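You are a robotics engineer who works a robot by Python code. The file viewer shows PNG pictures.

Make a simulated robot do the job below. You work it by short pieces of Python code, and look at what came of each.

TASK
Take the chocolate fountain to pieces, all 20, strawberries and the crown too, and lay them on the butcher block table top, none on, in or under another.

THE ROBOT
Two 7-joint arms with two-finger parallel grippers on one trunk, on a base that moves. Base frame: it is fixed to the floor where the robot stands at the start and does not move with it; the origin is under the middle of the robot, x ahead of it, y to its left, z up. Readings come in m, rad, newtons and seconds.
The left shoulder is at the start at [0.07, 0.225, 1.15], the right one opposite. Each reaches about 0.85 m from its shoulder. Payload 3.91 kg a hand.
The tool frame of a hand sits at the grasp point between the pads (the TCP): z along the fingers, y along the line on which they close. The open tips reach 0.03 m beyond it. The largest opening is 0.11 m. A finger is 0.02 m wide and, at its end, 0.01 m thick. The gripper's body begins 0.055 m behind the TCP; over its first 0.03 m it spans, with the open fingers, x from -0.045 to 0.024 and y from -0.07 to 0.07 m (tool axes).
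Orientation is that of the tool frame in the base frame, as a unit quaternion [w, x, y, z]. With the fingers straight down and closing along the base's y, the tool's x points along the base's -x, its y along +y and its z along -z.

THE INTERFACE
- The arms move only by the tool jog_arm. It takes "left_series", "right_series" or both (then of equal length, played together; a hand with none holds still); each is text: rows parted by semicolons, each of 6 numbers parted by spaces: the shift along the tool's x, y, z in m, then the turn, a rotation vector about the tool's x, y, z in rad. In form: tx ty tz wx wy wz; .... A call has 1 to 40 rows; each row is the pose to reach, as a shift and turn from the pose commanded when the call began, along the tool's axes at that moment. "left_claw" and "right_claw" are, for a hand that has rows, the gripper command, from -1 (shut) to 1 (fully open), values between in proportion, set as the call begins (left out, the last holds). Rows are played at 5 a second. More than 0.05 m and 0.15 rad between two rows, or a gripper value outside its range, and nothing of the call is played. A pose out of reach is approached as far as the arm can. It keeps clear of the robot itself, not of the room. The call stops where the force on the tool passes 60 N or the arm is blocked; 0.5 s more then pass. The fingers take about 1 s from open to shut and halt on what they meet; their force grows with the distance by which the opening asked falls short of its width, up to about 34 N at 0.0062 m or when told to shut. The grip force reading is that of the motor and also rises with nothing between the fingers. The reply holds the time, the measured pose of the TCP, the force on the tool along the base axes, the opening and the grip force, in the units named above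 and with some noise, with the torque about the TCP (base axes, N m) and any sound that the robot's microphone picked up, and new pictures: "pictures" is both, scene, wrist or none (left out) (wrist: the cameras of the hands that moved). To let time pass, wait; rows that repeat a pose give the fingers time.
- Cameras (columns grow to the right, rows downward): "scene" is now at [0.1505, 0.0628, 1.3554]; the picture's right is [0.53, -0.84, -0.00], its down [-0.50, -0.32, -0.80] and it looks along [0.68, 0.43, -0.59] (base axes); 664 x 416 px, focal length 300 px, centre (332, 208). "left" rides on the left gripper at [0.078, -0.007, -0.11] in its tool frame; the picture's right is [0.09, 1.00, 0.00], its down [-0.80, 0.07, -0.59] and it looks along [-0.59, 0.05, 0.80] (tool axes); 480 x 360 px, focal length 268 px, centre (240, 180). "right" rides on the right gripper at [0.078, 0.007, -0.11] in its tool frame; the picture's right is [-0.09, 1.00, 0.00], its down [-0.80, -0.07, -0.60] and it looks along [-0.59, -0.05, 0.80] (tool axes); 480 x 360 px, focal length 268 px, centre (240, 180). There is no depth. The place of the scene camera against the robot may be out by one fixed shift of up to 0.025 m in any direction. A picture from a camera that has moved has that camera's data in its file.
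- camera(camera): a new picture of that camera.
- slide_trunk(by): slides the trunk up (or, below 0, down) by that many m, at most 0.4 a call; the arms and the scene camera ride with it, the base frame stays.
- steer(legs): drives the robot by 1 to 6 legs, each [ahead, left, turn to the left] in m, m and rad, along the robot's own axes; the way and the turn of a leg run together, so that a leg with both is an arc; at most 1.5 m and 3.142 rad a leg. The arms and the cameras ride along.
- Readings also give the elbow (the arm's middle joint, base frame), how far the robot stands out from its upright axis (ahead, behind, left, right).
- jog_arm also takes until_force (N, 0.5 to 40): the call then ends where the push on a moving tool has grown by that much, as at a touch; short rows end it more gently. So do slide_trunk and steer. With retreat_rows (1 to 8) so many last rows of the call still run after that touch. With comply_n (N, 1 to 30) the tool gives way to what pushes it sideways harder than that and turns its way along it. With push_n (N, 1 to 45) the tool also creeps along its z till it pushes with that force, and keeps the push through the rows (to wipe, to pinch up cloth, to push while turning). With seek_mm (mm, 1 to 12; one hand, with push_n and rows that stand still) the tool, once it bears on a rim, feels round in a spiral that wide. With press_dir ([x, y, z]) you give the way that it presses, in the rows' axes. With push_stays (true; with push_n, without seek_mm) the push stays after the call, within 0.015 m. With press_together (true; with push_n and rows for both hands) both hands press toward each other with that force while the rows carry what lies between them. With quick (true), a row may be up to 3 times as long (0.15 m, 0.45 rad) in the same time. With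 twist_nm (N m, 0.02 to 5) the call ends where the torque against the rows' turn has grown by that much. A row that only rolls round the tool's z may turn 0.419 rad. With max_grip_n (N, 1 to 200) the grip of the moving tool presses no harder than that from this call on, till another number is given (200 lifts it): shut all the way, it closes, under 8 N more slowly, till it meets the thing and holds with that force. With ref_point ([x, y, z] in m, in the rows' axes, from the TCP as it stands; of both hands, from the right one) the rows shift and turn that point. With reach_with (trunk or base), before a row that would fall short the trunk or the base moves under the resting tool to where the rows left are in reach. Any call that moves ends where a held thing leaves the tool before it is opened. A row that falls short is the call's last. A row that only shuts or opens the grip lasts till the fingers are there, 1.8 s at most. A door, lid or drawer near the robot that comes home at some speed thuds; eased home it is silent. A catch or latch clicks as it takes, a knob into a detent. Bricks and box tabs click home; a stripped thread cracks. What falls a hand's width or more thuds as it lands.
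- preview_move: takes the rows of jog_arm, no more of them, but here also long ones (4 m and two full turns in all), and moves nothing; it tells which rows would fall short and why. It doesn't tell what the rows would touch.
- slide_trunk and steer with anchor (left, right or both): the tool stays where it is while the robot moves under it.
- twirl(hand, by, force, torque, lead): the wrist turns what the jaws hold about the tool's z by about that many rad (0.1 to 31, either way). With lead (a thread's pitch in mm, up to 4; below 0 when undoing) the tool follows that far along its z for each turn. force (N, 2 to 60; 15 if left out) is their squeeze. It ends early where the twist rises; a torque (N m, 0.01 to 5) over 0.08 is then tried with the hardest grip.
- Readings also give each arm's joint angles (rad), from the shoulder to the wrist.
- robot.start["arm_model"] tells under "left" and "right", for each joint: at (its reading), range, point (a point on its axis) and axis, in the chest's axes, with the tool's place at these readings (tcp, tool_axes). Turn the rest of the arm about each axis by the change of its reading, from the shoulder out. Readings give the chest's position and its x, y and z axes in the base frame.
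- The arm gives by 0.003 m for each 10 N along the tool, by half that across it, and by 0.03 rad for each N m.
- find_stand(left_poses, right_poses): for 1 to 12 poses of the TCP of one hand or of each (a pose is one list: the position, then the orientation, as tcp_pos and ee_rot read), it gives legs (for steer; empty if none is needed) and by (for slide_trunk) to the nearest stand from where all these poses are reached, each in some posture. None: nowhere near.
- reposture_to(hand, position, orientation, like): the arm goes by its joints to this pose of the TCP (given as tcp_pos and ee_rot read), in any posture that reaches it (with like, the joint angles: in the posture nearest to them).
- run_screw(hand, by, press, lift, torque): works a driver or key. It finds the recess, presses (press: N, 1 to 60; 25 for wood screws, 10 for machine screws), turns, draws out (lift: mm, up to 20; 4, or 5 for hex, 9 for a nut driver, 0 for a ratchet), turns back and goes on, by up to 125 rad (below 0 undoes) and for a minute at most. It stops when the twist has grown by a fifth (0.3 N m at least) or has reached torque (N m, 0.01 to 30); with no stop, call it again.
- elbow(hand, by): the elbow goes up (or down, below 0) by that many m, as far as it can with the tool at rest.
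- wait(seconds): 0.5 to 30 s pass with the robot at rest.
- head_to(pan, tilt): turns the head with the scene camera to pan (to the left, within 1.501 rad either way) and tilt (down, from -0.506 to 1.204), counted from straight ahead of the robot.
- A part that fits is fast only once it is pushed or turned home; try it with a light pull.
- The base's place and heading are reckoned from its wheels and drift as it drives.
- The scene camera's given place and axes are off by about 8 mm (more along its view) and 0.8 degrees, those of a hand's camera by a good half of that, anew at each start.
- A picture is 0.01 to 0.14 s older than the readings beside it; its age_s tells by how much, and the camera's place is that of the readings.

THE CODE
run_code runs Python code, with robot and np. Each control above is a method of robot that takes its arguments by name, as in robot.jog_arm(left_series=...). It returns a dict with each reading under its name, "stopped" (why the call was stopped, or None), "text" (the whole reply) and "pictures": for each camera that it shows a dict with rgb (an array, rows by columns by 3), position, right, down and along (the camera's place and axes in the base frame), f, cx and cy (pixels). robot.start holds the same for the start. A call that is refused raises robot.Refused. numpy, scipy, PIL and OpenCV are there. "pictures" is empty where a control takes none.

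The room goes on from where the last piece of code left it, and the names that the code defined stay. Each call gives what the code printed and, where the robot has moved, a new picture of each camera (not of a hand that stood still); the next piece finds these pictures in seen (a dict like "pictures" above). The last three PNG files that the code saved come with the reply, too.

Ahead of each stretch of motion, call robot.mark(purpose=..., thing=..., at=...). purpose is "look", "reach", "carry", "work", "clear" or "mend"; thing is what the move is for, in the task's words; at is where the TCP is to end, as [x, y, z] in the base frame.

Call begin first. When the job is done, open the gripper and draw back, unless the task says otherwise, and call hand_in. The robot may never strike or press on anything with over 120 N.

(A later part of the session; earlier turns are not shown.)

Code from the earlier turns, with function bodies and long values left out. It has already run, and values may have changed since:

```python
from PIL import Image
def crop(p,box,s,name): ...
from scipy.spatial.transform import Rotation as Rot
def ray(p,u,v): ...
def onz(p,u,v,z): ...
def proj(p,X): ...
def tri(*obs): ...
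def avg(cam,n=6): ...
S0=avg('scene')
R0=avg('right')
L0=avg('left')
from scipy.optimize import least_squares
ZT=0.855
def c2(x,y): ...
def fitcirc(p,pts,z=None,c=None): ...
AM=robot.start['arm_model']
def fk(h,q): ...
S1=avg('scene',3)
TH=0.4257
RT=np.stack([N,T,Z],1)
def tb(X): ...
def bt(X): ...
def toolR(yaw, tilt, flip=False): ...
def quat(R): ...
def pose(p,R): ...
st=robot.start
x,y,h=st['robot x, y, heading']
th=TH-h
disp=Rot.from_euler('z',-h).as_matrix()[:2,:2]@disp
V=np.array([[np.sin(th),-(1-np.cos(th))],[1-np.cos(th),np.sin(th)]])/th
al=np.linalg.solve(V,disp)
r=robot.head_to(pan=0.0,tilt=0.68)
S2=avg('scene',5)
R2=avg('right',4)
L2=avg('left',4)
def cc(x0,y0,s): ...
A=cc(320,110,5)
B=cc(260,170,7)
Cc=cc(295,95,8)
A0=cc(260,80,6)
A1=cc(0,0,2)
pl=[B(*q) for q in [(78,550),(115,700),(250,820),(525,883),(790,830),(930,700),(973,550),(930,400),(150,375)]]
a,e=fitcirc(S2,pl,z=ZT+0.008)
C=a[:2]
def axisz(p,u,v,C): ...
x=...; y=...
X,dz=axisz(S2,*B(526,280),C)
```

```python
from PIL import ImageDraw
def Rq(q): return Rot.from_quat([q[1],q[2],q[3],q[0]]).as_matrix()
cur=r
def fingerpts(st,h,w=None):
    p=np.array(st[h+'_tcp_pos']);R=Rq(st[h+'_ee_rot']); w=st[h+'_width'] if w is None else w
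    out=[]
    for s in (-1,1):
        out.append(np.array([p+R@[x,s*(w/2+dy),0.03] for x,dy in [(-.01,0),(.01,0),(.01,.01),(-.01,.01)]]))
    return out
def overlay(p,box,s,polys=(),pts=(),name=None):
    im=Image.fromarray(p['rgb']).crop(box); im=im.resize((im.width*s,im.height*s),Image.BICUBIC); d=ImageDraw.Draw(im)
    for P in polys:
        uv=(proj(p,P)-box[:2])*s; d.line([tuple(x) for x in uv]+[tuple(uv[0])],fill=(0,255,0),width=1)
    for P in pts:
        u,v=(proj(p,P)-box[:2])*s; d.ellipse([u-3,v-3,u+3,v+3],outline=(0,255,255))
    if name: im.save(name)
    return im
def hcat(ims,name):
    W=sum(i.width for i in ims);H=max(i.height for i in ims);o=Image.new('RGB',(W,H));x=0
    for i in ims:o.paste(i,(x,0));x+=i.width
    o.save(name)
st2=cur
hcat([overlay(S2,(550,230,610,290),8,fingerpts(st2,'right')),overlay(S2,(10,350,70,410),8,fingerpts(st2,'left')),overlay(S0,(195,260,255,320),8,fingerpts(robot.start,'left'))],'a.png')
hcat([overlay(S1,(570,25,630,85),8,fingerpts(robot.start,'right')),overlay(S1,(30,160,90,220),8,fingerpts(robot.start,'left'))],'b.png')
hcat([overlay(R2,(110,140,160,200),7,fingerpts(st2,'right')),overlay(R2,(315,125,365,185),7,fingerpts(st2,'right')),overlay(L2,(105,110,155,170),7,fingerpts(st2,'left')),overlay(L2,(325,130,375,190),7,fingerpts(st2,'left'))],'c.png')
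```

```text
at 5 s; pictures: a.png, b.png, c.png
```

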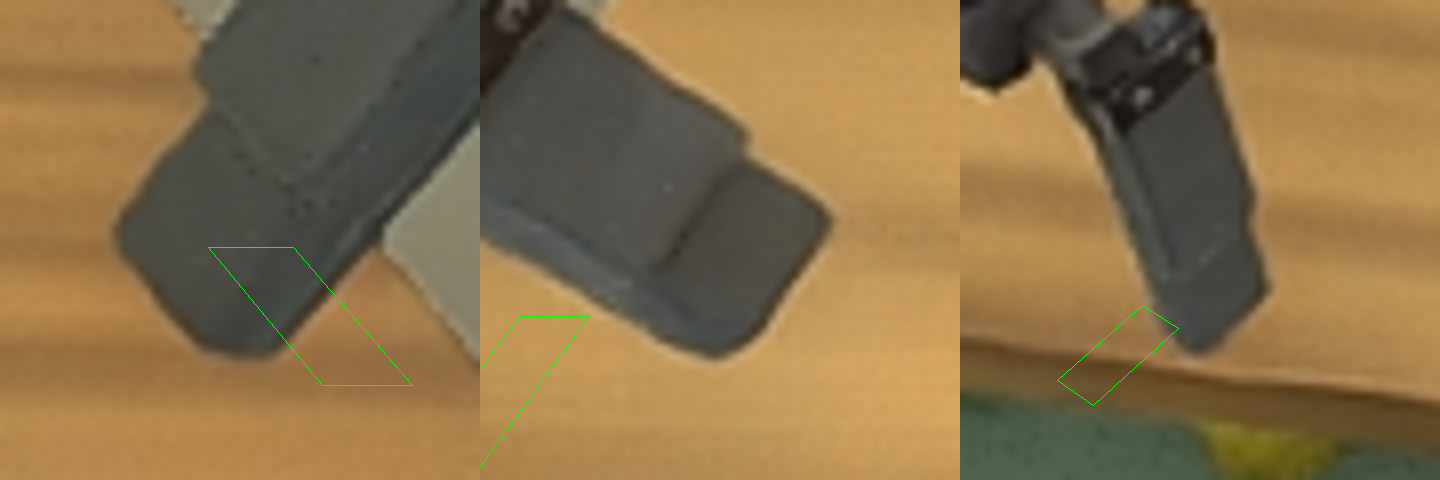

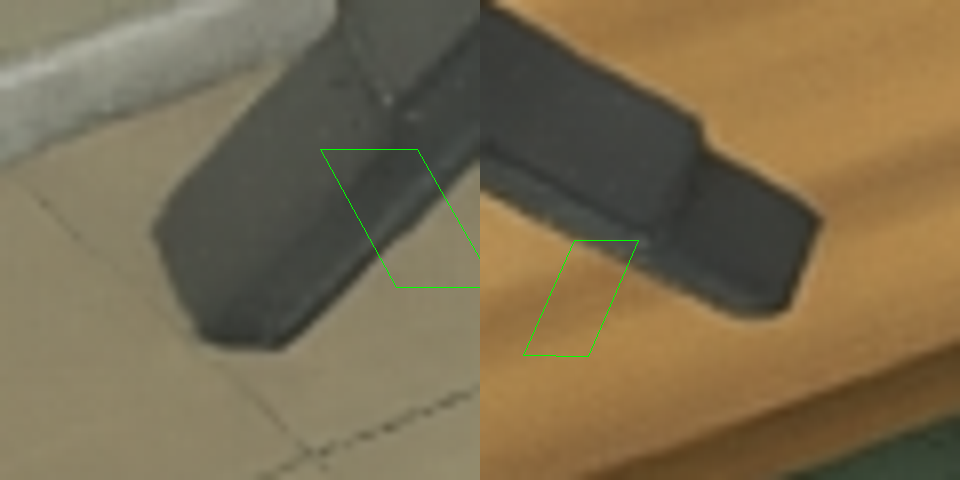

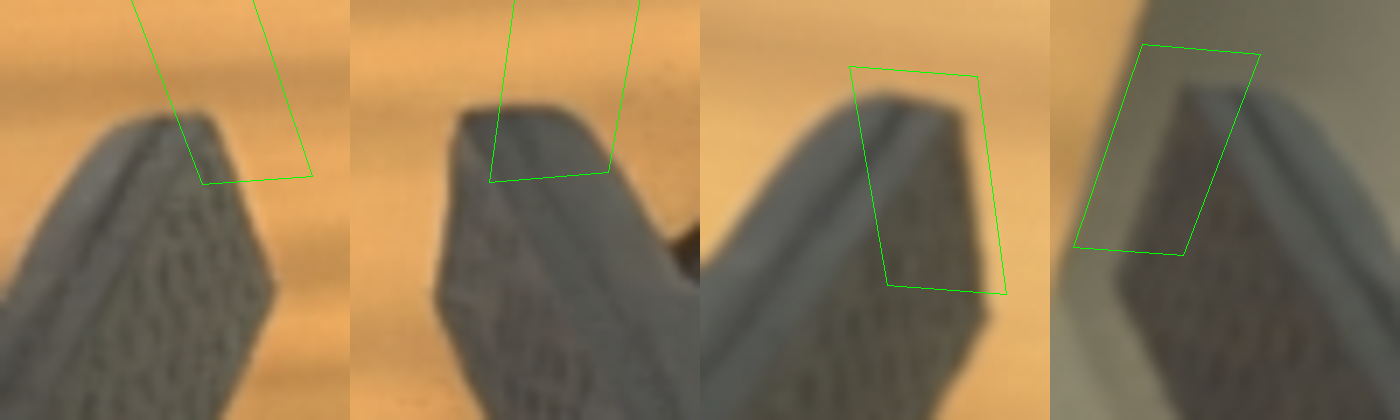

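```python
VIEWS={}
def addview(n,p,cam,st,epoch=1): VIEWS[n]=dict(p=p,cam=cam,st=st,epoch=epoch)
addview('S0',S0,'scene',robot.start,0);addview('S1',S1,'scene',robot.start,0);addview('R0',R0,'right',robot.start,0);addview('L0',L0,'left',robot.start,0)
addview('S2',S2,'scene',st2);addview('R2',R2,'right',st2);addview('L2',L2,'left',st2)
FOBS=[ # view, hand, (x,side,dy), u,v, sigma
('R2','right',(.01,-1,0),110+208/7,140+113/7,.7),('R2','right',(-.01,-1,0),110+277/7,140+290/7,.7),('R2','right',(.01,1,0),315+108/7,125+110/7,.7),('R2','right',(-.01,1,0),315+83/7,125+296/7,.7),
('L2','left',(.01,-1,0),105+262/7,110+108/7,.7),('L2','left',(-.01,-1,0),105+292/7,110+318/7,.7),('L2','left',(.01,1,0),325+133/7,130+87/7,.7),('L2','left',(-.01,1,0),325+65/7,130+283/7,.7),
('S2','right',(-.01,1,.009),550+112/8,230+237/8,1.2),('S2','right',(.01,1,.009),550+205/8,230+355/8,1.5),('S2','right',(.01,1,0),550+280/8,230+357/8,1.2),
('S2','left',(-.01,-1,.009),10+356/8,350+220/8,1.2),('S2','left',(.01,-1,.009),10+265/8,350+355/8,1.5),
('S0','left',(-.01,-1,.009),195+313/8,260+290/8,1.2),('S0','left',(.01,-1,.009),195+247/8,260+358/8,1.5),
('S1','right',(-.01,1,.009),570+152/8,25+235/8,1.2),('S1','right',(.01,1,.009),570+203/8,25+345/8,1.5),('S1','right',(.01,1,0),570+283/8,25+350/8,1.2),
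('S1','left',(-.01,-1,.009),30+344/8,160+218/8,1.2),('S1','left',(.01,-1,.009),30+305/8,160+317/8,1.5)]
POBS=dict(
 sw=[('R2',*A(537,380)),('S2',*B(748,562)),('S0',*A0(515,727)),('S1',*A1(291,48))],
 sp=[('S2',*B(252,540)),('S0',*A0(193,692)),('S1',*A1(137,86))],
 sb=[('S2',*B(97,253)),('S0',*A0(130,535)),('S1',*A1(60,22))],
 sr=[('S2',*B(958,288)),('S0',*A0(705,594))],
 cw=[('R2',*A(422,250)),('S2',*B(733,727))],
 FR=[('R2',35,21),('R0',289,194),('S1',443.5,75),('S0',628.5,355.5)],
 FL=[('L2',351.5,85),('S0',63,285.5)],
 BR=[('S2',532,184.5),('S0',514,177.5)],
 BL=[('S2',156,184.5),('S0',197,156.5)],
 crown=[('S2',*Cc(322,138)),('S0',*A0(401,82))])
CAL=np.zeros(25)
SIG=np.array([.013]*3+[.005,.005,.008]+[.01]*3+[.004,.004,.005]+[.007]*3+[.004,.004,.005]+[.007]*3+[.005,.005,.005]+[.001])
def corr(p,cam,cal=None,epoch=1,heading=None):
    cal=CAL if cal is None else cal
    Rm=np.stack([p['right'],p['down'],p['along']],1); o=np.array(p['position'],float)
    U,_,Vt=np.linalg.svd(Rm);Rm=U@Vt
    i={'scene':3,'right':9,'left':15}[cam]
    o=o+Rm@cal[i:i+3]
    if cam=='scene': o=o+(RT@cal[:3] if epoch==1 else cal[:3])
    Rm=Rm@Rot.from_rotvec(cal[i+3:i+6]).as_matrix()
    q=dict(p);q.update(position=o,right=Rm[:,0],down=Rm[:,1],along=Rm[:,2]);return q
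def ep(X,cal,epoch):
    if epoch==1: return X
    return Rot.from_euler('z',cal[23]).apply(X)+[cal[21],cal[22],0]
EXTRA=[]
def solveBA(verbose=True):
    global CAL,PT
    names=list(POBS)
    X0=[tri(*[(corr(VIEWS[v]['p'],VIEWS[v]['cam'],CAL,VIEWS[v]['epoch']),u,w) for v,u,w in POBS[n]])[0] for n in names]
    def res(a,rep=False):
        cal=a[:25];P=dict(zip(names,a[25:].reshape(-1,3)));out=[cal/SIG]
        cams={k:corr(V['p'],V['cam'],cal,V['epoch']) for k,V in VIEWS.items()}
        for v,h,(x,s,dy),u,w,sg in FOBS:
            st=VIEWS[v]['st'];X=np.array(st[h+'_tcp_pos'])+Rq(st[h+'_ee_rot'])@[x,s*(st[h+'_width']/2+dy),0.03+cal[24]]
            e=proj(cams[v],X)-[u,w];out.append(e/sg)
            if rep:print(v,h,np.round(e,1),end='; ')
        for n in names:
            for v,u,w in POBS[n]:
                e=proj(cams[v],ep(P[n],cal,VIEWS[v]['epoch']))-[u,w];out.append(e/0.8)
                if rep:print(n,v,np.round(e,1),end='; ')
        zs=np.array([P[k][2] for k in ('FR','FL','BR','BL')]);out.append((zs-zs.mean())/0.001)
        zs=np.array([P[k][2] for k in ('sw','sp','sb','sr')]);out.append((zs-zs.mean())/0.001)
        for f in EXTRA: out.append(np.atleast_1d(f(P,cams)))
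        return np.concatenate(out)
    s=least_squares(res,np.concatenate([CAL,np.ravel(X0)]),loss='soft_l1',f_scale=2,x_scale=0.01)
    CAL=s.x[:25];PT={n:tb(X) for n,X in zip(names,s.x[25:].reshape(-1,3))}
    if verbose: res(s.x,True);print()
    print('cost',s.cost,'cal',CAL)
    for n in names:print(n,PT[n])
solveBA()
```

```text
R2 right [ 0.3 -1. ]; R2 right [0.5 0.7]; R2 right [-0.4 -1.2]; R2 right [-0.2  1.5]; L2 left [ 0.1 -0.7]; L2 left [0.2 1.3]; L2 left [ 0.3 -1.1]; L2 left [-0.7  0.5]; S2 right [-1.5 -0.7]; S2 right [-1.1  0.5]; S2 right [-1.2  0.2]; S2 left [-0.8  0.5]; S2 left [-1.1  1.6]; S0 left [ 0.2 -0.2]; S0 left [-1.1  0.4]; S1 right [ 0.6 -2. ]; S1 right [1.8 0.4]; S1 right [ 1.9 -0.3]; S1 left [ 1.6 -0.3]; S1 left [1.5 0.7]; sw R2 [ 0.4 -0.1]; sw S2 [ 0.5 -0.7]; sw S0 [ 0.1 -0.2]; sw S1 [0.1 0.4]; sp S2 [-0.2 -0.2]; sp S0 [-0.  -0.3]; sp S1 [0.4 0.4]; sb S2 [ 0.1 -0.3]; sb S0 [ 0.4 -0.3]; sb S1 [-0.2  0.7]; sr S2 [0.1 0. ]; sr S0 [-0.1 -0. ]; cw R2 [-0.1 -0.4]; cw S2 [-0.  -0.5]; FR R2 [-0.6 -0.3]; FR R0 [-0.1  4.9]; FR S1 [-0.3 -0.3]; FR S0 [-1.5  1.2]; FL L2 [-0.1  0.3]; FL S0 [-0.3  0.6]; BR S2 [-0.5 -0.1]; BR S0 [0.6 0.3]; BL S2 [-0.4  0.1]; BL S0 [ 0.5 -0. ]; crown S2 [-0.2  0.4]; crown S0 [ 0.4 -0.5]; 
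cost 44.378170344863136 cal [-0.0042 -0.0029  0.0235 -0.0073  0.005  -0.0073 -0.0214 -0.0035  0.0055
  0.0049 -0.0112 -0.0034 -0.0055 -0.0055  0.0006 -0.0006 -0.0038  0.006
 -0.0028 -0.0023 -0.0038 -0.      0.0045 -0.0042 -0.0003]
sw [0.6819 0.0448 0.984 ]
sp [0.6878 0.1688 0.9846]
sb [0.7994 0.2236 0.9844]
sr [ 0.7824 -0.0221  0.9843]
cw [0.6818 0.0452 0.9184]
FR [ 0.4571 -0.4505  0.875 ]
FL [0.4563 0.6073 0.8752]
BR [ 1.0207 -0.4517  0.8753]
BL [1.025  0.6084 0.8752]
crown [0.7887 0.1002 1.1833]
at 5 s; pictures: none, as the robot has not moved
```

```python
def cr(p,box,s):
    im=Image.fromarray(p['rgb']).crop(box); return im.resize((im.width*s,im.height*s),Image.BICUBIC)
hcat([cr(R0,(275,180,305,210),10),cr(R2,(20,5,50,35),10),cr(L2,(335,70,365,100),10),cr(S1,(428,62,458,92),10)],'a.png')
hcat([cr(S0,(612,340,642,370),10),cr(S0,(50,272,80,302),10),cr(S2,(517,170,547,200),10),cr(S2,(141,170,171,200),10),cr(S0,(500,162,530,192),10)],'b.png')
def wood(p):
    im=p['rgb'].astype(float); return (im[...,0]-im[...,2])/(im.sum(-1)+1)
W=wood(S0); pts=[]
for u in range(80,620,20):
    v0=int(293+(u-64)*(362-293)/(628-64)); col=S0['rgb'][v0-6:v0+8,u,0].astype(float); g=-np.diff(col); k=g.argmax(); ks=np.arange(max(k-1,0),min(k+2,len(g))); pts.append((u,v0-6+1+(g[ks]*ks).sum()/g[ks].sum()))
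pts=np.array(pts); print(np.round(pts[:,1]-np.polyval(np.polyfit(*pts.T,1),pts[:,0]),1))
```

```text
[ 3.5  1.4  1.4  1.2  2.2  2.4  1.6  2.9 -4.  -3.7 -3.2 -3.6 -3.2  3.2
 -2.7 -3.  -2.6 -2.8 -2.6 -2.4 -2.5 -2.7  5.1  5.2  5.4  5.5 -2. ]
at 5 s; pictures: a.png, b.png
```

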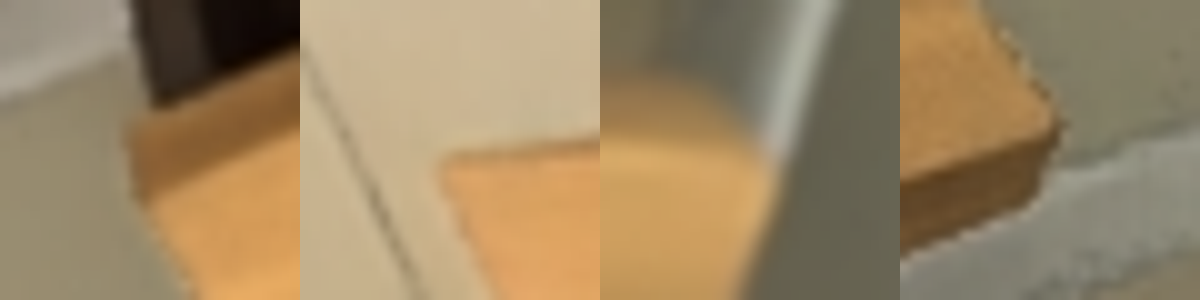

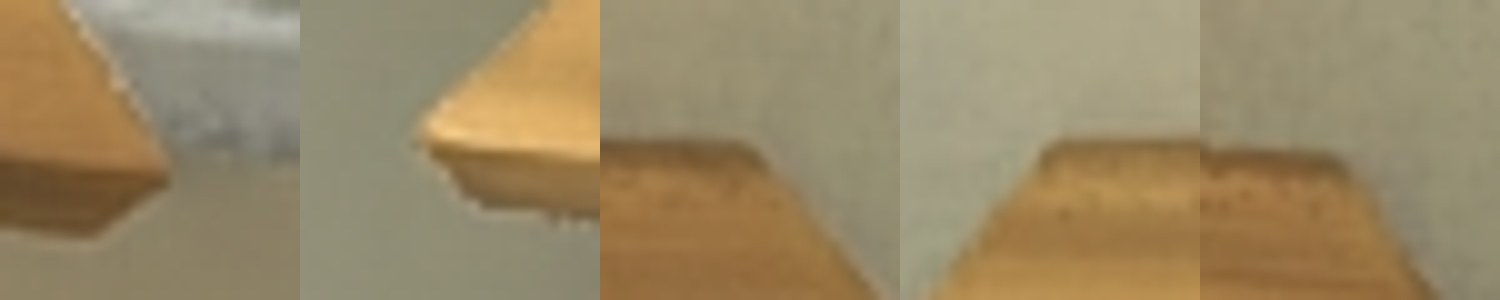

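```python
POBS['FR']=[('R2',34,20.7),('R0',289.3,200.5),('S1',444,74.3),('S0',629.3,357.8)]
POBS['FL']=[('L2',353,86),('S0',61.7,285.8)]
POBS['BR']=[('S2',532.5,184.2),('S0',514,177.5)]
POBS['BL']=[('S2',155.5,184),('S0',197,156.5)]
solveBA()
LIM={h:np.array(AM[h]['range']) for h in AM}
def chest(st): return np.array(st['chest position']),np.array(st['chest axes']).T
def ik(h,p,R,q0,st,dz=0,wq=0.02):
    cp,cR=chest(st);cp=cp+[0,0,dz]
    pc=cR.T@(bt(p)-cp);Rc=cR.T@RT@R
    mid=LIM[h].mean(1);hw=np.diff(LIM[h],axis=1)[:,0]/2
    def res(q):
        a,b,_=fk(h,q)
        return np.concatenate([(a-pc)*30,Rot.from_matrix(b@Rc.T).as_rotvec()*5,wq*(q-q0),0.05*((q-mid)/hw)**4])
    s=least_squares(res,np.clip(q0,LIM[h][:,0]+1e-3,LIM[h][:,1]-1e-3),bounds=(LIM[h][:,0],LIM[h][:,1]),max_nfev=60)
    q=s.x;a,b,pts=fk(h,q)
    return q,np.linalg.norm(a-pc),np.linalg.norm(Rot.from_matrix(b@Rc.T).as_rotvec()),np.min(np.minimum(q-LIM[h][:,0],LIM[h][:,1]-q)),tb(pts@cR.T+cp)
q0=np.array(cur['right_joint angles'])
for name,p in [('crown',[0.79,0.1,1.16]),('t1',[0.79,0.1,1.03]),('place',[0.8,-0.25,0.91]),('place2',[0.58,-0.2,0.91]),('far',[0.9,0.04,0.985])]:
  for flip in (False,True):
    for yaw,tl in [(0.35,0),(0.35,0.5),(0.35,0.8),(0.35,1.2),(0.8,0.8),(0.8,1.3)]:
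        qq=q0.copy()
        if flip: qq[6]-=np.pi
        q,e,er,m,pts=ik('right',p,toolR(yaw,tl,flip),qq,cur)
        print(name,flip,yaw,tl,np.round(q,2),round(e,3),round(er,2),'m',round(m,2),'elb',np.round(pts[3],2))
```

```text
R2 right [ 0.4 -1. ]; R2 right [0.5 0.9]; R2 right [-0.4 -1.4]; R2 right [-0.2  1.4]; L2 left [ 0.1 -0.7]; L2 left [0.2 1.3]; L2 left [ 0.3 -1.1]; L2 left [-0.7  0.6]; S2 right [-1.7 -0.5]; S2 right [-1.3  0.6]; S2 right [-1.4  0.3]; S2 left [-0.9  0.1]; S2 left [-1.2  1.2]; S0 left [-0.2  0.4]; S0 left [-1.6  1. ]; S1 right [ 0.7 -2.1]; S1 right [1.9 0.4]; S1 right [ 2.1 -0.3]; S1 left [ 1.5 -0.4]; S1 left [1.4 0.6]; sw R2 [0.6 0.4]; sw S2 [ 0.6 -0.3]; sw S0 [0.2 0.2]; sw S1 [0.2 0.4]; sp S2 [-0.3 -0.2]; sp S0 [-0.1 -0.1]; sp S1 [0.4 0.2]; sb S2 [ 0.1 -0.3]; sb S0 [ 0.3 -0.2]; sb S1 [-0.1  0.6]; sr S2 [ 0.1 -0. ]; sr S0 [-0.1  0. ]; cw R2 [-0. -0.]; cw S2 [-0. -0.]; FR R2 [-0.6 -0.2]; FR R0 [-0.3  0.2]; FR S1 [-0.3 -0.1]; FR S0 [-0.8 -0.1]; FL L2 [-0.1  0.1]; FL S0 [-0.2  0.2]; BR S2 [-0.6  0.1]; BR S0 [0.6 0.1]; BL S2 [-0.1  0.1]; BL S0 [ 0.1 -0.2]; crown S2 [-0.2  0.3]; crown S0 [ 0.3 -0.4]; 
cost 31.36474649935283 cal [-0.0045 -0.0004  0.0228 -0.004   0.0044 -0.0075 -0.0208 -0.0048  0.0049
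  0.0046 -0.0099 -0.0033  0.0023 -0.004   0.0021 -0.0007 -0.0036  0.006
 -0.0016 -0.0018 -0.004   0.0013  0.0035 -0.0021 -0.0003]
sw [0.6808 0.0447 0.9845]
sp [0.6873 0.1687 0.9851]
sb [0.7989 0.2235 0.985 ]
sr [ 0.7821 -0.0219  0.9849]
cw [0.6802 0.0452 0.9191]
FR [ 0.4547 -0.4494  0.8773]
FL [0.4561 0.6079 0.8775]
BR [ 1.0191 -0.4504  0.8775]
BL [1.0239 0.6083 0.8774]
crown [0.7878 0.1001 1.1838]
crown False 0.35 0 [-1.04  2.57  1.5   1.54 -1.19  0.39  2.38] 0.064 0.58 m 0.0 elb [ 0.48 -0.27  1.28]
crown False 0.35 0.5 [-1.07  2.57  1.55  1.64 -1.11  0.07  2.36] 0.035 0.3 m 0.0 elb [ 0.48 -0.27  1.27]
crown False 0.35 0.8 [-1.12  2.57  1.58  1.72 -1.06 -0.17  2.37] 0.018 0.15 m 0.0 elb [ 0.49 -0.27  1.26]
crown False 0.35 1.2 [-1.15  2.57  1.51  1.87 -0.88 -0.58  2.4 ] 0.001 0.01 m 0.0 elb [ 0.49 -0.27  1.26]
crown False 0.8 0.8 [-1.11  2.57  1.53  1.59 -0.95  0.15  1.97] 0.005 0.04 m 0.0 elb [ 0.49 -0.27  1.27]
crown False 0.8 1.3 [-0.88  2.45  0.97  1.87 -0.1  -0.13  2.09] 0.0 0.0 m 0.12 elb [ 0.45 -0.31  1.3 ]
crown True 0.35 0 [-1.04  2.57  1.5   1.54 -1.19  0.39 -0.76] 0.064 0.58 m 0.0 elb [ 0.48 -0.27  1.28]
crown True 0.35 0.5 [-1.07  2.57  1.55  1.64 -1.12  0.07 -0.78] 0.035 0.3 m 0.0 elb [ 0.48 -0.27  1.27]
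crown True 0.35 0.8 [-1.12  2.57  1.58  1.72 -1.06 -0.17 -0.77] 0.018 0.15 m 0.0 elb [ 0.49 -0.27  1.26]
crown True 0.35 1.2 [-1.15  2.57  1.51  1.87 -0.88 -0.58 -0.74] 0.001 0.01 m 0.0 elb [ 0.49 -0.27  1.26]
crown True 0.8 0.8 [-1.11  2.57  1.53  1.59 -0.95  0.15 -1.17] 0.005 0.04 m 0.0 elb [ 0.49 -0.27  1.27]
crown True 0.8 1.3 [-0.87  2.45  0.95  1.87 -0.09 -0.13 -1.05] 0.0 0.0 m 0.11 elb [ 0.45 -0.31  1.3 ]
t1 False 0.35 0 [-1.15  2.57  1.34  1.62 -1.03  0.28  2.4 ] 0.06 0.5 m 0.0 elb [ 0.49 -0.27  1.25]
t1 False 0.35 0.5 [-1.15  2.57  1.31  1.74 -0.9  -0.03  2.4 ] 0.033 0.24 m 0.0 elb [ 0.49 -0.27  1.25]
t1 False 0.35 0.8 [-1.15  2.57  1.25  1.83 -0.77 -0.29  2.41] 0.019 0.13 m 0.0 elb [ 0.49 -0.27  1.25]
t1 False 0.35 1.2 [-1.15  2.57  1.07  1.95 -0.37 -0.7   2.29] 0.009 0.05 m 0.0 elb [ 0.5  -0.28  1.25]
t1 False 0.8 0.8 [-1.15  2.57  1.21  1.71 -0.63  0.02  2.01] 0.003 0.02 m 0.0 elb [ 0.49 -0.27  1.25]
t1 False 0.8 1.3 [-1.1   2.52  0.79  1.87  0.21 -0.27  1.9 ] 0.0 0.0 m 0.05 elb [ 0.48 -0.29  1.25]
t1 True 0.35 0 [-1.15  2.57  1.34  1.62 -1.03  0.28 -0.74] 0.06 0.5 m 0.0 elb [ 0.49 -0.27  1.25]
t1 True 0.35 0.5 [-1.15  2.57  1.31  1.74 -0.9  -0.03 -0.74] 0.033 0.24 m 0.0 elb [ 0.49 -0.27  1.25]
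t1 True 0.35 0.8 [-1.15  2.57  1.25  1.83 -0.77 -0.29 -0.73] 0.019 0.13 m 0.0 elb [ 0.49 -0.27  1.25]
t1 True 0.35 1.2 [-1.15  2.57  1.07  1.95 -0.37 -0.7  -0.85] 0.009 0.05 m 0.0 elb [ 0.5  -0.28  1.25]
t1 True 0.8 0.8 [-1.15  2.57  1.21  1.7  -0.63  0.03 -1.13] 0.003 0.01 m 0.0 elb [ 0.49 -0.27  1.25]
t1 True 0.8 1.3 [-1.1   2.52  0.79  1.87  0.22 -0.27 -1.24] 0.0 0.0 m 0.05 elb [ 0.48 -0.29  1.25]
place False 0.35 0 [-1.15  2.57  0.74  1.1  -1.13  0.56  1.74] 0.005 0.05 m 0.0 elb [ 0.5  -0.28  1.24]
place False 0.35 0.5 [-0.89  2.3   0.46  1.57 -0.5   0.27  2.  ] 0.0 0.0 m 0.27 elb [ 0.42 -0.35  1.27]
place False 0.35 0.8 [-0.82  2.15  0.3   1.71 -0.15  0.06  1.94] 0.0 0.0 m 0.33 elb [ 0.39 -0.38  1.25]
place False 0.35 1.2 [ 0.19  1.2  -0.38  1.74 -0.27 -0.06  1.18] 0.0 0.0 m 0.77 elb [ 0.29 -0.41  1.04]
place False 0.8 0.8 [-0.92  2.18  0.31  1.49  0.    0.53  1.64] 0.0 0.0 m 0.23 elb [ 0.41 -0.37  1.24]
place False 0.8 1.3 [ 0.45  1.13 -0.52  1.39 -0.54  0.56  0.89] 0.0 0.0 m 0.93 elb [ 0.33 -0.39  1.03]
place True 0.35 0 [-1.15  2.57  0.74  1.1  -1.13  0.56 -1.4 ] 0.005 0.05 m 0.0 elb [ 0.5  -0.28  1.24]
place True 0.35 0.5 [-0.88  2.3   0.44  1.57 -0.49  0.27 -1.14] 0.0 0.0 m 0.26 elb [ 0.42 -0.35  1.27]
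place True 0.35 0.8 [-0.81  2.16  0.29  1.71 -0.14  0.06 -1.2 ] 0.0 0.0 m 0.34 elb [ 0.39 -0.37  1.25]
place True 0.35 1.2 [ 0.22  1.22 -0.42  1.74 -0.25 -0.06 -1.94] 0.0 0.0 m 0.77 elb [ 0.29 -0.41  1.05]
place True 0.8 0.8 [-0.92  2.18  0.3   1.49  0.01  0.53 -1.5 ] 0.0 0.0 m 0.23 elb [ 0.41 -0.37  1.24]
place True 0.8 1.3 [ 0.5   1.17 -0.63  1.41 -0.45  0.58 -2.19] 0.0 0.0 m 0.81 elb [ 0.33 -0.4   1.05]
place2 False 0.35 0 [-0.57  2.25  0.4   2.15 -1.03  0.32  2.21] 0.0 0.0 m 0.32 elb [ 0.37 -0.36  1.3 ]
place2 False 0.35 0.5 [ 0.18  1.91 -0.38  2.41 -0.75 -0.12  1.98] 0.0 0.0 m 0.1 elb [ 0.25 -0.41  1.24]
place2 False 0.35 0.8 [ 0.3   2.07 -0.88  2.49 -0.07 -0.23  1.69] 0.0 0.0 m 0.03 elb [ 0.23 -0.4   1.28]
place2 False 0.35 1.2 [-0.07  1.97 -1.07  2.42  0.8  -0.16  1.22] 0.0 0.0 m 0.09 elb [ 0.27 -0.41  1.25]
place2 False 0.8 0.8 [ 0.3   2.05 -0.85  2.31 -0.12  0.25  1.36] 0.0 0.0 m 0.2 elb [ 0.23 -0.4   1.27]
place2 False 0.8 1.3 [-0.7   0.66  0.7   2.14 -0.94  0.37  0.66] 0.0 0.0 m 0.37 elb [ 0.12 -0.32  0.97]
place2 True 0.35 0 [-0.56  2.25  0.39  2.15 -1.02  0.32 -0.93] 0.0 0.0 m 0.31 elb [ 0.37 -0.36  1.31]
place2 True 0.35 0.5 [ 0.17  1.92 -0.37  2.41 -0.73 -0.11 -1.16] 0.0 0.0 m 0.1 elb [ 0.26 -0.41  1.25]
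place2 True 0.35 0.8 [ 0.29  2.08 -0.87  2.49 -0.07 -0.23 -1.45] 0.0 0.0 m 0.03 elb [ 0.23 -0.4   1.28]
place2 True 0.35 1.2 [-0.08  1.97 -1.06  2.42  0.81 -0.16 -1.92] 0.0 0.0 m 0.09 elb [ 0.27 -0.41  1.25]
place2 True 0.8 0.8 [ 0.29  2.05 -0.85  2.31 -0.11  0.25 -1.78] 0.0 0.0 m 0.2 elb [ 0.23 -0.4   1.27]
place2 True 0.8 1.3 [-0.74  0.69  0.69  2.15 -0.88  0.39 -2.46] 0.0 0.0 m 0.36 elb [ 0.11 -0.33  0.98]
far False 0.35 0 [-1.15  2.57  1.11  1.44 -0.8   0.27  2.23] 0.081 0.58 m 0.0 elb [ 0.5  -0.28  1.25]
far False 0.35 0.5 [-1.15  2.57  1.05  1.51 -0.6   0.05  2.23] 0.053 0.29 m 0.0 elb [ 0.5  -0.28  1.25]
far False 0.35 0.8 [-1.15  2.57  0.98  1.56 -0.43 -0.13  2.22] 0.039 0.15 m 0.0 elb [ 0.5  -0.28  1.25]
far False 0.35 1.2 [-1.15  2.57  0.83  1.65 -0.07 -0.39  2.15] 0.033 0.08 m 0.0 elb [ 0.5  -0.28  1.24]
far False 0.8 0.8 [-1.15  2.57  0.92  1.46 -0.27  0.18  1.91] 0.034 0.1 m 0.0 elb [ 0.5  -0.28  1.24]
far False 0.8 1.3 [-1.15  2.57  0.68  1.53  0.27 -0.02  1.96] 0.031 0.08 m 0.0 elb [ 0.5  -0.28  1.24]
far True 0.35 0 [-1.15  2.57  1.11  1.44 -0.8   0.27 -0.91] 0.081 0.58 m 0.0 elb [ 0.5  -0.28  1.25]
far True 0.35 0.5 [-1.15  2.57  1.05  1.51 -0.6   0.05 -0.92] 0.053 0.29 m 0.0 elb [ 0.5  -0.28  1.25]
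far True 0.35 0.8 [-1.15  2.57  0.98  1.56 -0.43 -0.13 -0.92] 0.039 0.15 m 0.0 elb [ 0.5  -0.28  1.25]
far True 0.35 1.2 [-1.15  2.57  0.83  1.65 -0.07 -0.39 -0.99] 0.033 0.08 m 0.0 elb [ 0.5  -0.28  1.24]
far True 0.8 0.8 [-1.15  2.57  0.92  1.46 -0.27  0.18 -1.23] 0.034 0.1 m 0.0 elb [ 0.5  -0.28  1.24]
far True 0.8 1.3 [-1.15  2.57  0.68  1.53  0.27 -0.02 -1.18] 0.031 0.08 m 0.0 elb [ 0.5  -0.28  1.24]
at 5 s; pictures: none, as the robot has not moved
```

```python
import time
t0=time.time()
rng=np.random.default_rng(0)
def ikbest(h,p,R,st,dz=0,seeds=None):
    out=[]
    for q0 in seeds:
        q,e,er,m,pts=ik(h,p,R,np.array(q0,float),st,dz,wq=0.001)
        if e<0.002 and er<0.01: out.append((m,q,pts))
    return out
seeds=[[1.0,0.8,-0.8,1.2,0,0,1.0],[1.0,0.8,-0.8,1.2,0,0,-2.0]]
for name,p in [('crown',[0.79,0.1,1.16]),('t1',[0.79,0.1,1.03]),('place',[0.8,-0.25,0.91]),('place2',[0.58,-0.2,0.91]),('far',[0.9,0.04,0.985]),('near',[0.68,0.045,0.985])]:
  for flip in (False,True):
    for yaw,tl in [(0.35,0),(0.35,0.5),(0.35,0.8),(0.35,1.2),(0.8,0.8),(0.8,1.3)]:
        o=ikbest('right',p,toolR(yaw,tl,flip),cur,0,[seeds[int(flip)]])
        print(name,flip,yaw,tl,[(np.round(q,2).tolist(),round(float(m),2),np.round(pts[3],2).tolist()) for m,q,pts in o])
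print(time.time()-t0)
```

```text
crown False 0.35 0 []
crown False 0.35 0.5 [([2.33, 0.16, -1.96, 1.27, -1.17, 0.44, 2.42], 0.3, [0.48, -0.16, 1.35])]
crown False 0.35 0.8 [([2.18, 0.38, -1.73, 1.57, -1.13, -0.05, 2.49], 0.34, [0.49, -0.22, 1.31])]
crown False 0.35 1.2 [([1.67, 0.55, -1.26, 1.84, -1.04, -0.73, 2.21], 0.42, [0.52, -0.27, 1.18])]
crown False 0.8 0.8 [([2.06, 0.53, -1.63, 1.54, -0.98, 0.18, 1.97], 0.48, [0.49, -0.26, 1.28])]
crown False 0.8 1.3 [([1.34, 0.71, -1.0, 1.84, -0.72, -0.29, 1.59], 0.68, [0.49, -0.31, 1.11])]
crown True 0.35 0 []
crown True 0.35 0.5 [([2.36, 0.15, -2.01, 1.28, -1.12, 0.47, -0.69], 0.35, [0.47, -0.15, 1.36])]
crown True 0.35 0.8 [([2.25, 0.37, -1.82, 1.58, -1.06, -0.0, -0.62], 0.4, [0.48, -0.22, 1.33])]
crown True 0.35 1.2 [([1.89, 0.57, -1.52, 1.85, -0.94, -0.63, -0.79], 0.53, [0.5, -0.27, 1.23])]
crown True 0.8 0.8 [([2.08, 0.53, -1.66, 1.54, -0.96, 0.19, -1.15], 0.51, [0.49, -0.26, 1.28])]
crown True 0.8 1.3 [([1.45, 0.75, -1.14, 1.84, -0.64, -0.26, -1.49], 0.67, [0.48, -0.32, 1.13])]
t1 False 0.35 0 [([2.13, -0.27, -2.5, 0.8, -1.12, 1.12, 2.29], 0.07, [0.5, -0.04, 1.29])]
t1 False 0.35 0.5 [([2.03, 0.26, -1.85, 1.44, -1.13, 0.08, 2.45], 0.33, [0.52, -0.19, 1.27])]
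t1 False 0.35 0.8 [([1.79, 0.45, -1.6, 1.68, -1.09, -0.41, 2.39], 0.38, [0.52, -0.24, 1.21])]
t1 False 0.35 1.2 [([0.89, 0.51, -0.91, 1.92, -0.45, -1.02, 1.31], 0.59, [0.47, -0.26, 0.99])]
t1 False 0.8 0.8 [([1.69, 0.6, -1.51, 1.65, -0.91, -0.11, 1.83], 0.55, [0.51, -0.28, 1.18])]
t1 False 0.8 1.3 [([0.86, 0.66, -0.84, 1.85, -0.53, -0.36, 1.18], 0.67, [0.45, -0.3, 1.0])]
t1 True 0.35 0 [([2.15, -0.26, -2.51, 0.83, -1.07, 1.12, -0.81], 0.06, [0.5, -0.04, 1.29])]
t1 True 0.35 0.5 [([2.08, 0.25, -1.93, 1.45, -1.07, 0.13, -0.65], 0.39, [0.51, -0.18, 1.29])]
t1 True 0.35 0.8 [([1.9, 0.44, -1.75, 1.7, -1.01, -0.34, -0.69], 0.46, [0.52, -0.24, 1.24])]
t1 True 0.35 1.2 [([1.22, 0.62, -1.24, 1.91, -0.53, -0.93, -1.45], 0.6, [0.49, -0.29, 1.07])]
t1 True 0.8 0.8 [([1.72, 0.6, -1.56, 1.65, -0.89, -0.09, -1.3], 0.58, [0.51, -0.28, 1.19])]
t1 True 0.8 1.3 [([1.21, 0.8, -1.28, 1.86, -0.31, -0.29, -1.74], 0.65, [0.46, -0.33, 1.08])]
place False 0.35 0 [([1.9, 0.52, -2.3, 0.94, -1.28, 0.55, 1.62], 0.19, [0.51, -0.26, 1.22])]
place False 0.35 0.5 [([1.61, 1.09, -1.65, 1.48, -1.03, -0.0, 1.62], 0.44, [0.41, -0.38, 1.15])]
place False 0.35 0.8 [([1.03, 1.26, -1.09, 1.66, -0.74, -0.12, 1.47], 0.72, [0.35, -0.41, 1.1])]
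place False 0.35 1.2 [([0.43, 1.32, -0.73, 1.75, -0.13, -0.04, 1.29], 0.77, [0.3, -0.42, 1.08])]
place False 0.8 0.8 [([1.3, 1.2, -1.37, 1.4, -0.83, 0.35, 1.06], 0.64, [0.38, -0.4, 1.12])]
place False 0.8 1.3 [([0.67, 1.24, -0.91, 1.42, -0.27, 0.61, 1.08], 1.09, [0.33, -0.41, 1.07])]
place True 0.35 0 [([1.9, 0.52, -2.3, 0.94, -1.27, 0.55, -1.52], 0.19, [0.51, -0.26, 1.22])]
place True 0.35 0.5 [([1.62, 1.09, -1.67, 1.48, -1.02, 0.0, -1.52], 0.44, [0.41, -0.38, 1.16])]
place True 0.35 0.8 [([1.13, 1.27, -1.21, 1.67, -0.71, -0.11, -1.65], 0.75, [0.35, -0.41, 1.11])]
place True 0.35 1.2 [([0.76, 1.37, -1.13, 1.75, -0.04, -0.04, -1.77], 0.76, [0.31, -0.42, 1.1])]
place True 0.8 0.8 [([1.4, 1.21, -1.5, 1.41, -0.78, 0.38, -2.04], 0.69, [0.38, -0.4, 1.13])]
place True 0.8 1.3 [([0.97, 1.29, -1.35, 1.43, -0.05, 0.63, -1.91], 1.08, [0.34, -0.41, 1.1])]
place2 False 0.35 0 [([-0.58, 2.23, 0.43, 2.15, -1.06, 0.31, 2.21], 0.34, [0.37, -0.36, 1.3])]
place2 False 0.35 0.5 [([0.59, 1.73, -0.69, 2.4, -0.94, -0.16, 1.93], 0.11, [0.25, -0.43, 1.19])]
place2 False 0.35 0.8 [([1.09, 1.93, -1.46, 2.48, -0.41, -0.25, 1.58], 0.03, [0.18, -0.42, 1.19])]
place2 False 0.35 1.2 [([0.11, 1.94, -1.2, 2.42, 0.73, -0.14, 1.2], 0.09, [0.25, -0.41, 1.24])]
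place2 False 0.8 0.8 [([1.05, 1.9, -1.38, 2.3, -0.49, 0.22, 1.24], 0.21, [0.19, -0.42, 1.19])]
place2 False 0.8 1.3 [([0.12, 1.91, -1.13, 2.17, 0.63, 0.44, 1.23], 0.34, [0.25, -0.42, 1.23])]
place2 True 0.35 0 [([2.25, 1.12, -2.28, 2.11, -1.36, 0.19, -1.01], 0.11, [0.37, -0.39, 1.23])]
place2 True 0.35 0.5 [([0.53, 1.75, -0.63, 2.4, -0.93, -0.16, -1.21], 0.11, [0.25, -0.43, 1.19])]
place2 True 0.35 0.8 [([1.05, 1.93, -1.44, 2.48, -0.4, -0.25, -1.56], 0.03, [0.18, -0.42, 1.2])]
place2 True 0.35 1.2 [([0.06, 1.95, -1.16, 2.42, 0.75, -0.15, -1.93], 0.09, [0.26, -0.41, 1.24])]
place2 True 0.8 0.8 [([0.94, 1.9, -1.29, 2.3, -0.45, 0.22, -1.89], 0.21, [0.19, -0.42, 1.2])]
place2 True 0.8 1.3 [([0.01, 1.93, -1.05, 2.16, 0.68, 0.43, -1.89], 0.35, [0.26, -0.42, 1.24])]
far False 0.35 0 []
far False 0.35 0.5 [([1.74, 0.2, -1.66, 0.87, -1.16, -0.0, 1.93], 0.31, [0.55, -0.17, 1.2])]
far False 0.35 0.8 [([1.43, 0.44, -1.26, 1.26, -0.97, -0.48, 1.76], 0.5, [0.53, -0.24, 1.12])]
far False 0.35 1.2 [([0.94, 0.52, -0.92, 1.53, -0.34, -0.66, 1.15], 0.92, [0.48, -0.26, 1.0])]
far False 0.8 0.8 [([1.55, 0.49, -1.46, 1.14, -0.86, 0.06, 1.43], 0.6, [0.53, -0.25, 1.15])]
far False 0.8 1.3 [([1.01, 0.6, -0.95, 1.36, -0.47, -0.01, 1.05], 0.99, [0.48, -0.28, 1.02])]
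far True 0.35 0 []
far True 0.35 0.5 [([1.81, 0.19, -1.84, 0.91, -1.07, 0.12, -1.11], 0.39, [0.54, -0.16, 1.22])]
far True 0.35 0.8 [([1.53, 0.45, -1.42, 1.27, -0.92, -0.39, -1.28], 0.54, [0.53, -0.24, 1.14])]
far True 0.35 1.2 [([1.23, 0.62, -1.33, 1.53, -0.3, -0.59, -1.66], 0.98, [0.49, -0.29, 1.07])]
far True 0.8 0.8 [([1.58, 0.49, -1.52, 1.15, -0.83, 0.09, -1.67], 0.64, [0.53, -0.25, 1.15])]
far True 0.8 1.3 [([1.27, 0.69, -1.4, 1.38, -0.22, 0.07, -1.82], 1.09, [0.49, -0.3, 1.08])]
near False 0.35 0 [([2.2, 0.23, -2.11, 1.6, -1.18, 0.6, 2.54], 0.29, [0.5, -0.18, 1.32])]
near False 0.35 0.5 [([2.05, 0.56, -1.86, 2.01, -1.14, -0.1, 2.68], 0.32, [0.49, -0.27, 1.27])]
near False 0.35 0.8 [([1.8, 0.71, -1.69, 2.19, -1.13, -0.55, 2.61], 0.33, [0.49, -0.31, 1.2])]
near False 0.35 1.2 [([0.54, 0.83, -0.92, 2.34, -0.03, -1.05, 1.03], 0.18, [0.37, -0.34, 0.97])]
near False 0.8 0.8 [([1.52, 0.94, -1.43, 2.15, -0.92, -0.27, 1.88], 0.37, [0.45, -0.36, 1.14])]
near False 0.8 1.3 [([0.34, 0.92, -0.56, 2.25, -0.43, -0.36, 1.08], 0.27, [0.33, -0.36, 0.98])]
near True 0.35 0 [([2.23, 0.22, -2.15, 1.61, -1.13, 0.62, -0.58], 0.33, [0.49, -0.18, 1.32])]
near True 0.35 0.5 [([2.11, 0.54, -1.94, 2.02, -1.08, -0.07, -0.44], 0.38, [0.48, -0.27, 1.28])]
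near True 0.35 0.8 [([1.91, 0.7, -1.8, 2.19, -1.06, -0.52, -0.49], 0.32, [0.48, -0.3, 1.23])]
near True 0.35 1.2 [([0.96, 0.95, -1.29, 2.34, -0.11, -1.04, -1.75], 0.18, [0.41, -0.36, 1.05])]
near True 0.8 0.8 [([1.55, 0.94, -1.47, 2.15, -0.9, -0.26, -1.25], 0.37, [0.45, -0.36, 1.15])]
near True 0.8 1.3 [([0.79, 1.13, -1.1, 2.25, -0.16, -0.33, -1.91], 0.26, [0.36, -0.39, 1.06])]
19.29822611808777
at 5 s; pictures: none, as the robot has not moved
```

```python
from scipy.spatial.transform import Slerp
from scipy.ndimage import gaussian_filter1d
ZT=0.877
def meas(h,st=None):
    st=cur if st is None else st
    return tb(st[h+'_tcp_pos']),RT.T@Rq(st[h+'_ee_rot'])
CMD={h:meas(h) for h in ('left','right')}
def mkpath(start,wps,v=0.042,w=0.125,blend=1.0,ease=2):
    # wps: (p,R[,speed]); returns poses, one per row, corners rounded, eased at both ends
    P=[np.array(start[0],float)];Rs=[start[1]];ts=[0.]
    for wp in wps:
        p=np.array(wp[0],float);R=wp[1] if wp[1] is not None else Rs[-1];vv=wp[2] if len(wp)>2 else v
        d=max(np.linalg.norm(p-P[-1])/vv,Rot.from_matrix(Rs[-1].T@R).magnitude()/w,1e-3)
        P.append(p);Rs.append(R);ts.append(ts[-1]+d)
    P=np.array(P);ts=np.array(ts);sg=0.55*blend;pad=1.6*sg
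    n=max(1,int(np.ceil(ts[-1]+2*pad)));K=20
    tt=np.linspace(-pad,ts[-1]+pad,n*K+1);tc=np.clip(tt,0,ts[-1])
    pp=np.stack([np.interp(tc,ts,P[:,i]) for i in range(3)],1)
    qq=Slerp(ts,Rot.from_matrix(np.array(Rs)))(tc).as_quat()
    for i in range(1,len(qq)):
        if qq[i]@qq[i-1]<0: qq[i]*=-1
    if sg>0:
        s=sg/(tt[1]-tt[0]);pp=gaussian_filter1d(pp,s,axis=0,mode='nearest');qq=gaussian_filter1d(qq,s,axis=0,mode='nearest')
    out=[(pp[i*K],Rot.from_quat(qq[i*K]).as_matrix()) for i in range(1,n+1)]
    out[-1]=(P[-1],Rs[-1]);return out
def rows(start,poses):
    p0,R0_=start;out=[];prev=np.zeros(3)
    for p,R in poses:
        rv=Rot.from_matrix(R0_.T@R).as_rotvec();a=np.linalg.norm(rv)
        if a>2:
            alt=rv*(1-2*np.pi/a)
            if np.linalg.norm(alt-prev)<np.linalg.norm(rv-prev): rv=alt
        prev=rv;out.append(' '.join('%.5f'%x for x in [*(R0_.T@(p-p0)),*rv]))
    return '; '.join(out)
def preview(h,wps,**k):
    ps=mkpath(CMD[h],wps,**k)
    if len(ps)>40: ps=[ps[int(round(i))] for i in np.linspace(0,len(ps)-1,40)]
    return robot.preview_move(**{h+'_series':rows(CMD[h],ps)})['text']
Rg=toolR(0.6,0.85,True)
pc=np.array([0.788,0.10,1.16])
print(preview('right',[(pc-Rg[:,2]*0.14,Rg),(pc-Rg[:,2]*0.02,Rg)]))
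Rg2=toolR(0.6,0.85,False)
print(preview('right',[(pc-Rg[:,2]*0.14,Rg2),(pc-Rg[:,2]*0.02,Rg2)]))
q0=np.array(cur['right_joint angles'])
for back in (0.14,0.2):
    q1,e,er,m,pts=ik('right',pc-Rg[:,2]*back,Rg,np.array([2,0.8,-1.6,1.8,-1,0,-0.9]),cur);print(q1,e,er,m,pts[3])
    cp,cR=chest(cur)
    for s in np.linspace(0,1,9):
        a,b,pts=fk('right',q0+(q1-q0)*s);print(np.round(tb(cR@a+cp),3),np.round(tb(cR@b[:,2]),2),np.round(tb(cR@pts[3]+cp),2))
```

```text
right hand would fall short: row 7, 8, 9, 10, 11, 12, 13, 14, 15, 16, 17, 18, 19, 20, 21, 22, 23, 24, 25, 26 (row 7: joint 5, 7 at its end (1 is at the shoulder); short by 0.01 m and 0.087 rad; another posture of the arm reaches the last pose; with reach_with the robot looks for a place from which the rows are in reach)
right hand would fall short: row 13 (row 13: joint 2 at its end (1 is at the shoulder); short by 0.012 m and 0.0 rad; another posture of the arm reaches the last pose; with reach_with the robot looks for a place from which the rows are in reach)
[ 2.4088  0.7256 -1.6504  1.8404 -1.13    0.2363 -0.82  ] 3.447135884705877e-06 5.6038665123891654e-05 0.33608279178677325 [ 0.4131 -0.3117  1.3257]
[ 0.524 -0.197  1.165] [ 0. -0. -1.] [ 0.23 -0.29  1.4 ]
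[ 0.533 -0.25   1.18 ] [ 0.23  0.19 -0.95] [ 0.18 -0.34  1.35]
[ 0.551 -0.277  1.175] [ 0.39  0.37 -0.84] [ 0.17 -0.39  1.27]
[ 0.585 -0.269  1.166] [ 0.48  0.51 -0.71] [ 0.19 -0.42  1.21]
[ 0.627 -0.227  1.167] [ 0.49  0.62 -0.61] [ 0.25 -0.43  1.17]
[ 0.665 -0.158  1.184] [ 0.46  0.68 -0.57] [ 0.32 -0.42  1.16]
[ 0.686 -0.078  1.208] [ 0.45  0.67 -0.59] [ 0.38 -0.4   1.19]
[ 0.695 -0.006  1.231] [ 0.49  0.59 -0.64] [ 0.41 -0.36  1.25]
[0.701 0.041 1.252] [ 0.62  0.42 -0.66] [ 0.41 -0.31  1.33]
[ 2.5433  0.7928 -1.6406  1.8689 -1.2012  0.3621 -0.8157] 5.859853174668867e-06 8.298780250504046e-05 0.2649036943876186 [ 0.3808 -0.3273  1.335 ]
[ 0.524 -0.197  1.165] [ 0. -0. -1.] [ 0.23 -0.29  1.4 ]
[ 0.528 -0.249  1.185] [ 0.23  0.2  -0.95] [ 0.18 -0.34  1.35]
[ 0.541 -0.275  1.185] [ 0.4   0.37 -0.84] [ 0.16 -0.39  1.28]
[ 0.57  -0.268  1.181] [ 0.48  0.52 -0.7 ] [ 0.18 -0.41  1.21]
[ 0.608 -0.228  1.188] [ 0.49  0.64 -0.6 ] [ 0.24 -0.43  1.17]
[ 0.639 -0.165  1.21 ] [ 0.46  0.7  -0.55] [ 0.3  -0.42  1.17]
[ 0.657 -0.092  1.239] [ 0.44  0.69 -0.58] [ 0.36 -0.4   1.2 ]
[ 0.661 -0.026  1.266] [ 0.49  0.6  -0.64] [ 0.39 -0.37  1.26]
[0.664 0.015 1.292] [ 0.62  0.42 -0.66] [ 0.38 -0.33  1.34]
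at 5 s; pictures: scene
```

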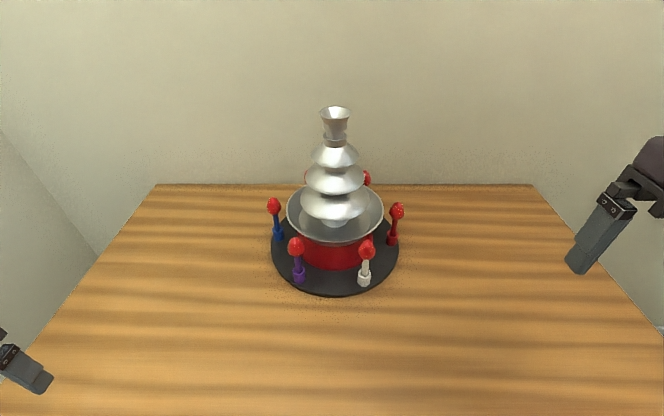

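```python
def fl(x): return [float(v) for v in x]
def mark(purpose,thing,p): robot.mark(purpose=purpose,thing=thing,at=fl(bt(p)))
def report(r,hs):
    for h in hs:
        p,R=meas(h,r);dp=p-CMD[h][0];dr=Rot.from_matrix(R@CMD[h][1].T).as_rotvec()
        print(h,'t=%.1f'%r['time_s'],'p',p,'err',np.round(dp*1000,1),np.round(dr,3),'F',np.round(tb(r[h+'_ft_force']),1),'M',np.round(tb(r[h+'_ft_torque']),2),'w',r[h+'_width'],'g',r[h+'_finger_force'],'q',np.round(r[h+'_joint angles'],2),'stop',r['stopped'])
    known=('time_s','left_','right_','trunk travel','robot x','stands out','chest','head pan')
    for l in r['text'].split('\n'):
        if not l.startswith(known): print('  >>',l)
def repost(h,p,R,like):
    global cur
    r=robot.reposture_to(hand=h,position=fl(bt(p)),orientation=quat(RT@R),like=fl(like));cur=r
    CMD[h]=(np.array(p,float),R);report(r,[h]);return r
def snap(cam,name=None,n=2):
    p=avg(cam,n)
    if name: addview(name,p,cam,cur)
    return p
def tcam(p,cam):
    q=corr(p,cam)
    for k in ('position','right','down','along'): q[k]=tb(q[k])
    return q
Rg=toolR(0.7,0.85,True)
pre=pc-Rg[:,2]*0.14
q1,e,er,m,pts=ik('right',pre,Rg,np.array([2,0.8,-1.6,1.8,-1,0,-0.9]),cur);print(q1,m)
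mark('reach','crown',pc)
r=repost('right',pre,Rg,q1)
print(r['chest position'])
R3=snap('right','R3');S3=snap('scene','S3')
crop(R3,(0,0,480,360),3,'a.png')
```

```text
[ 2.3622  0.769  -1.6289  1.8076 -1.103   0.2926 -0.9595] 0.36309118118656025
right t=10.4 p [0.707  0.0323 1.2519] err [-0.5  0.1 -0.5] [-0.     0.004  0.   ] F [-0.6  0.4  0. ] M [0.01 0.04 0.  ] w 0.1099 g 0.1 q [ 2.32  0.77 -1.57  1.81 -1.15  0.28 -0.97] stop None
[0.1273, 0.1648, 1.1493]
at 10 s; pictures: scene, right, a.png
```

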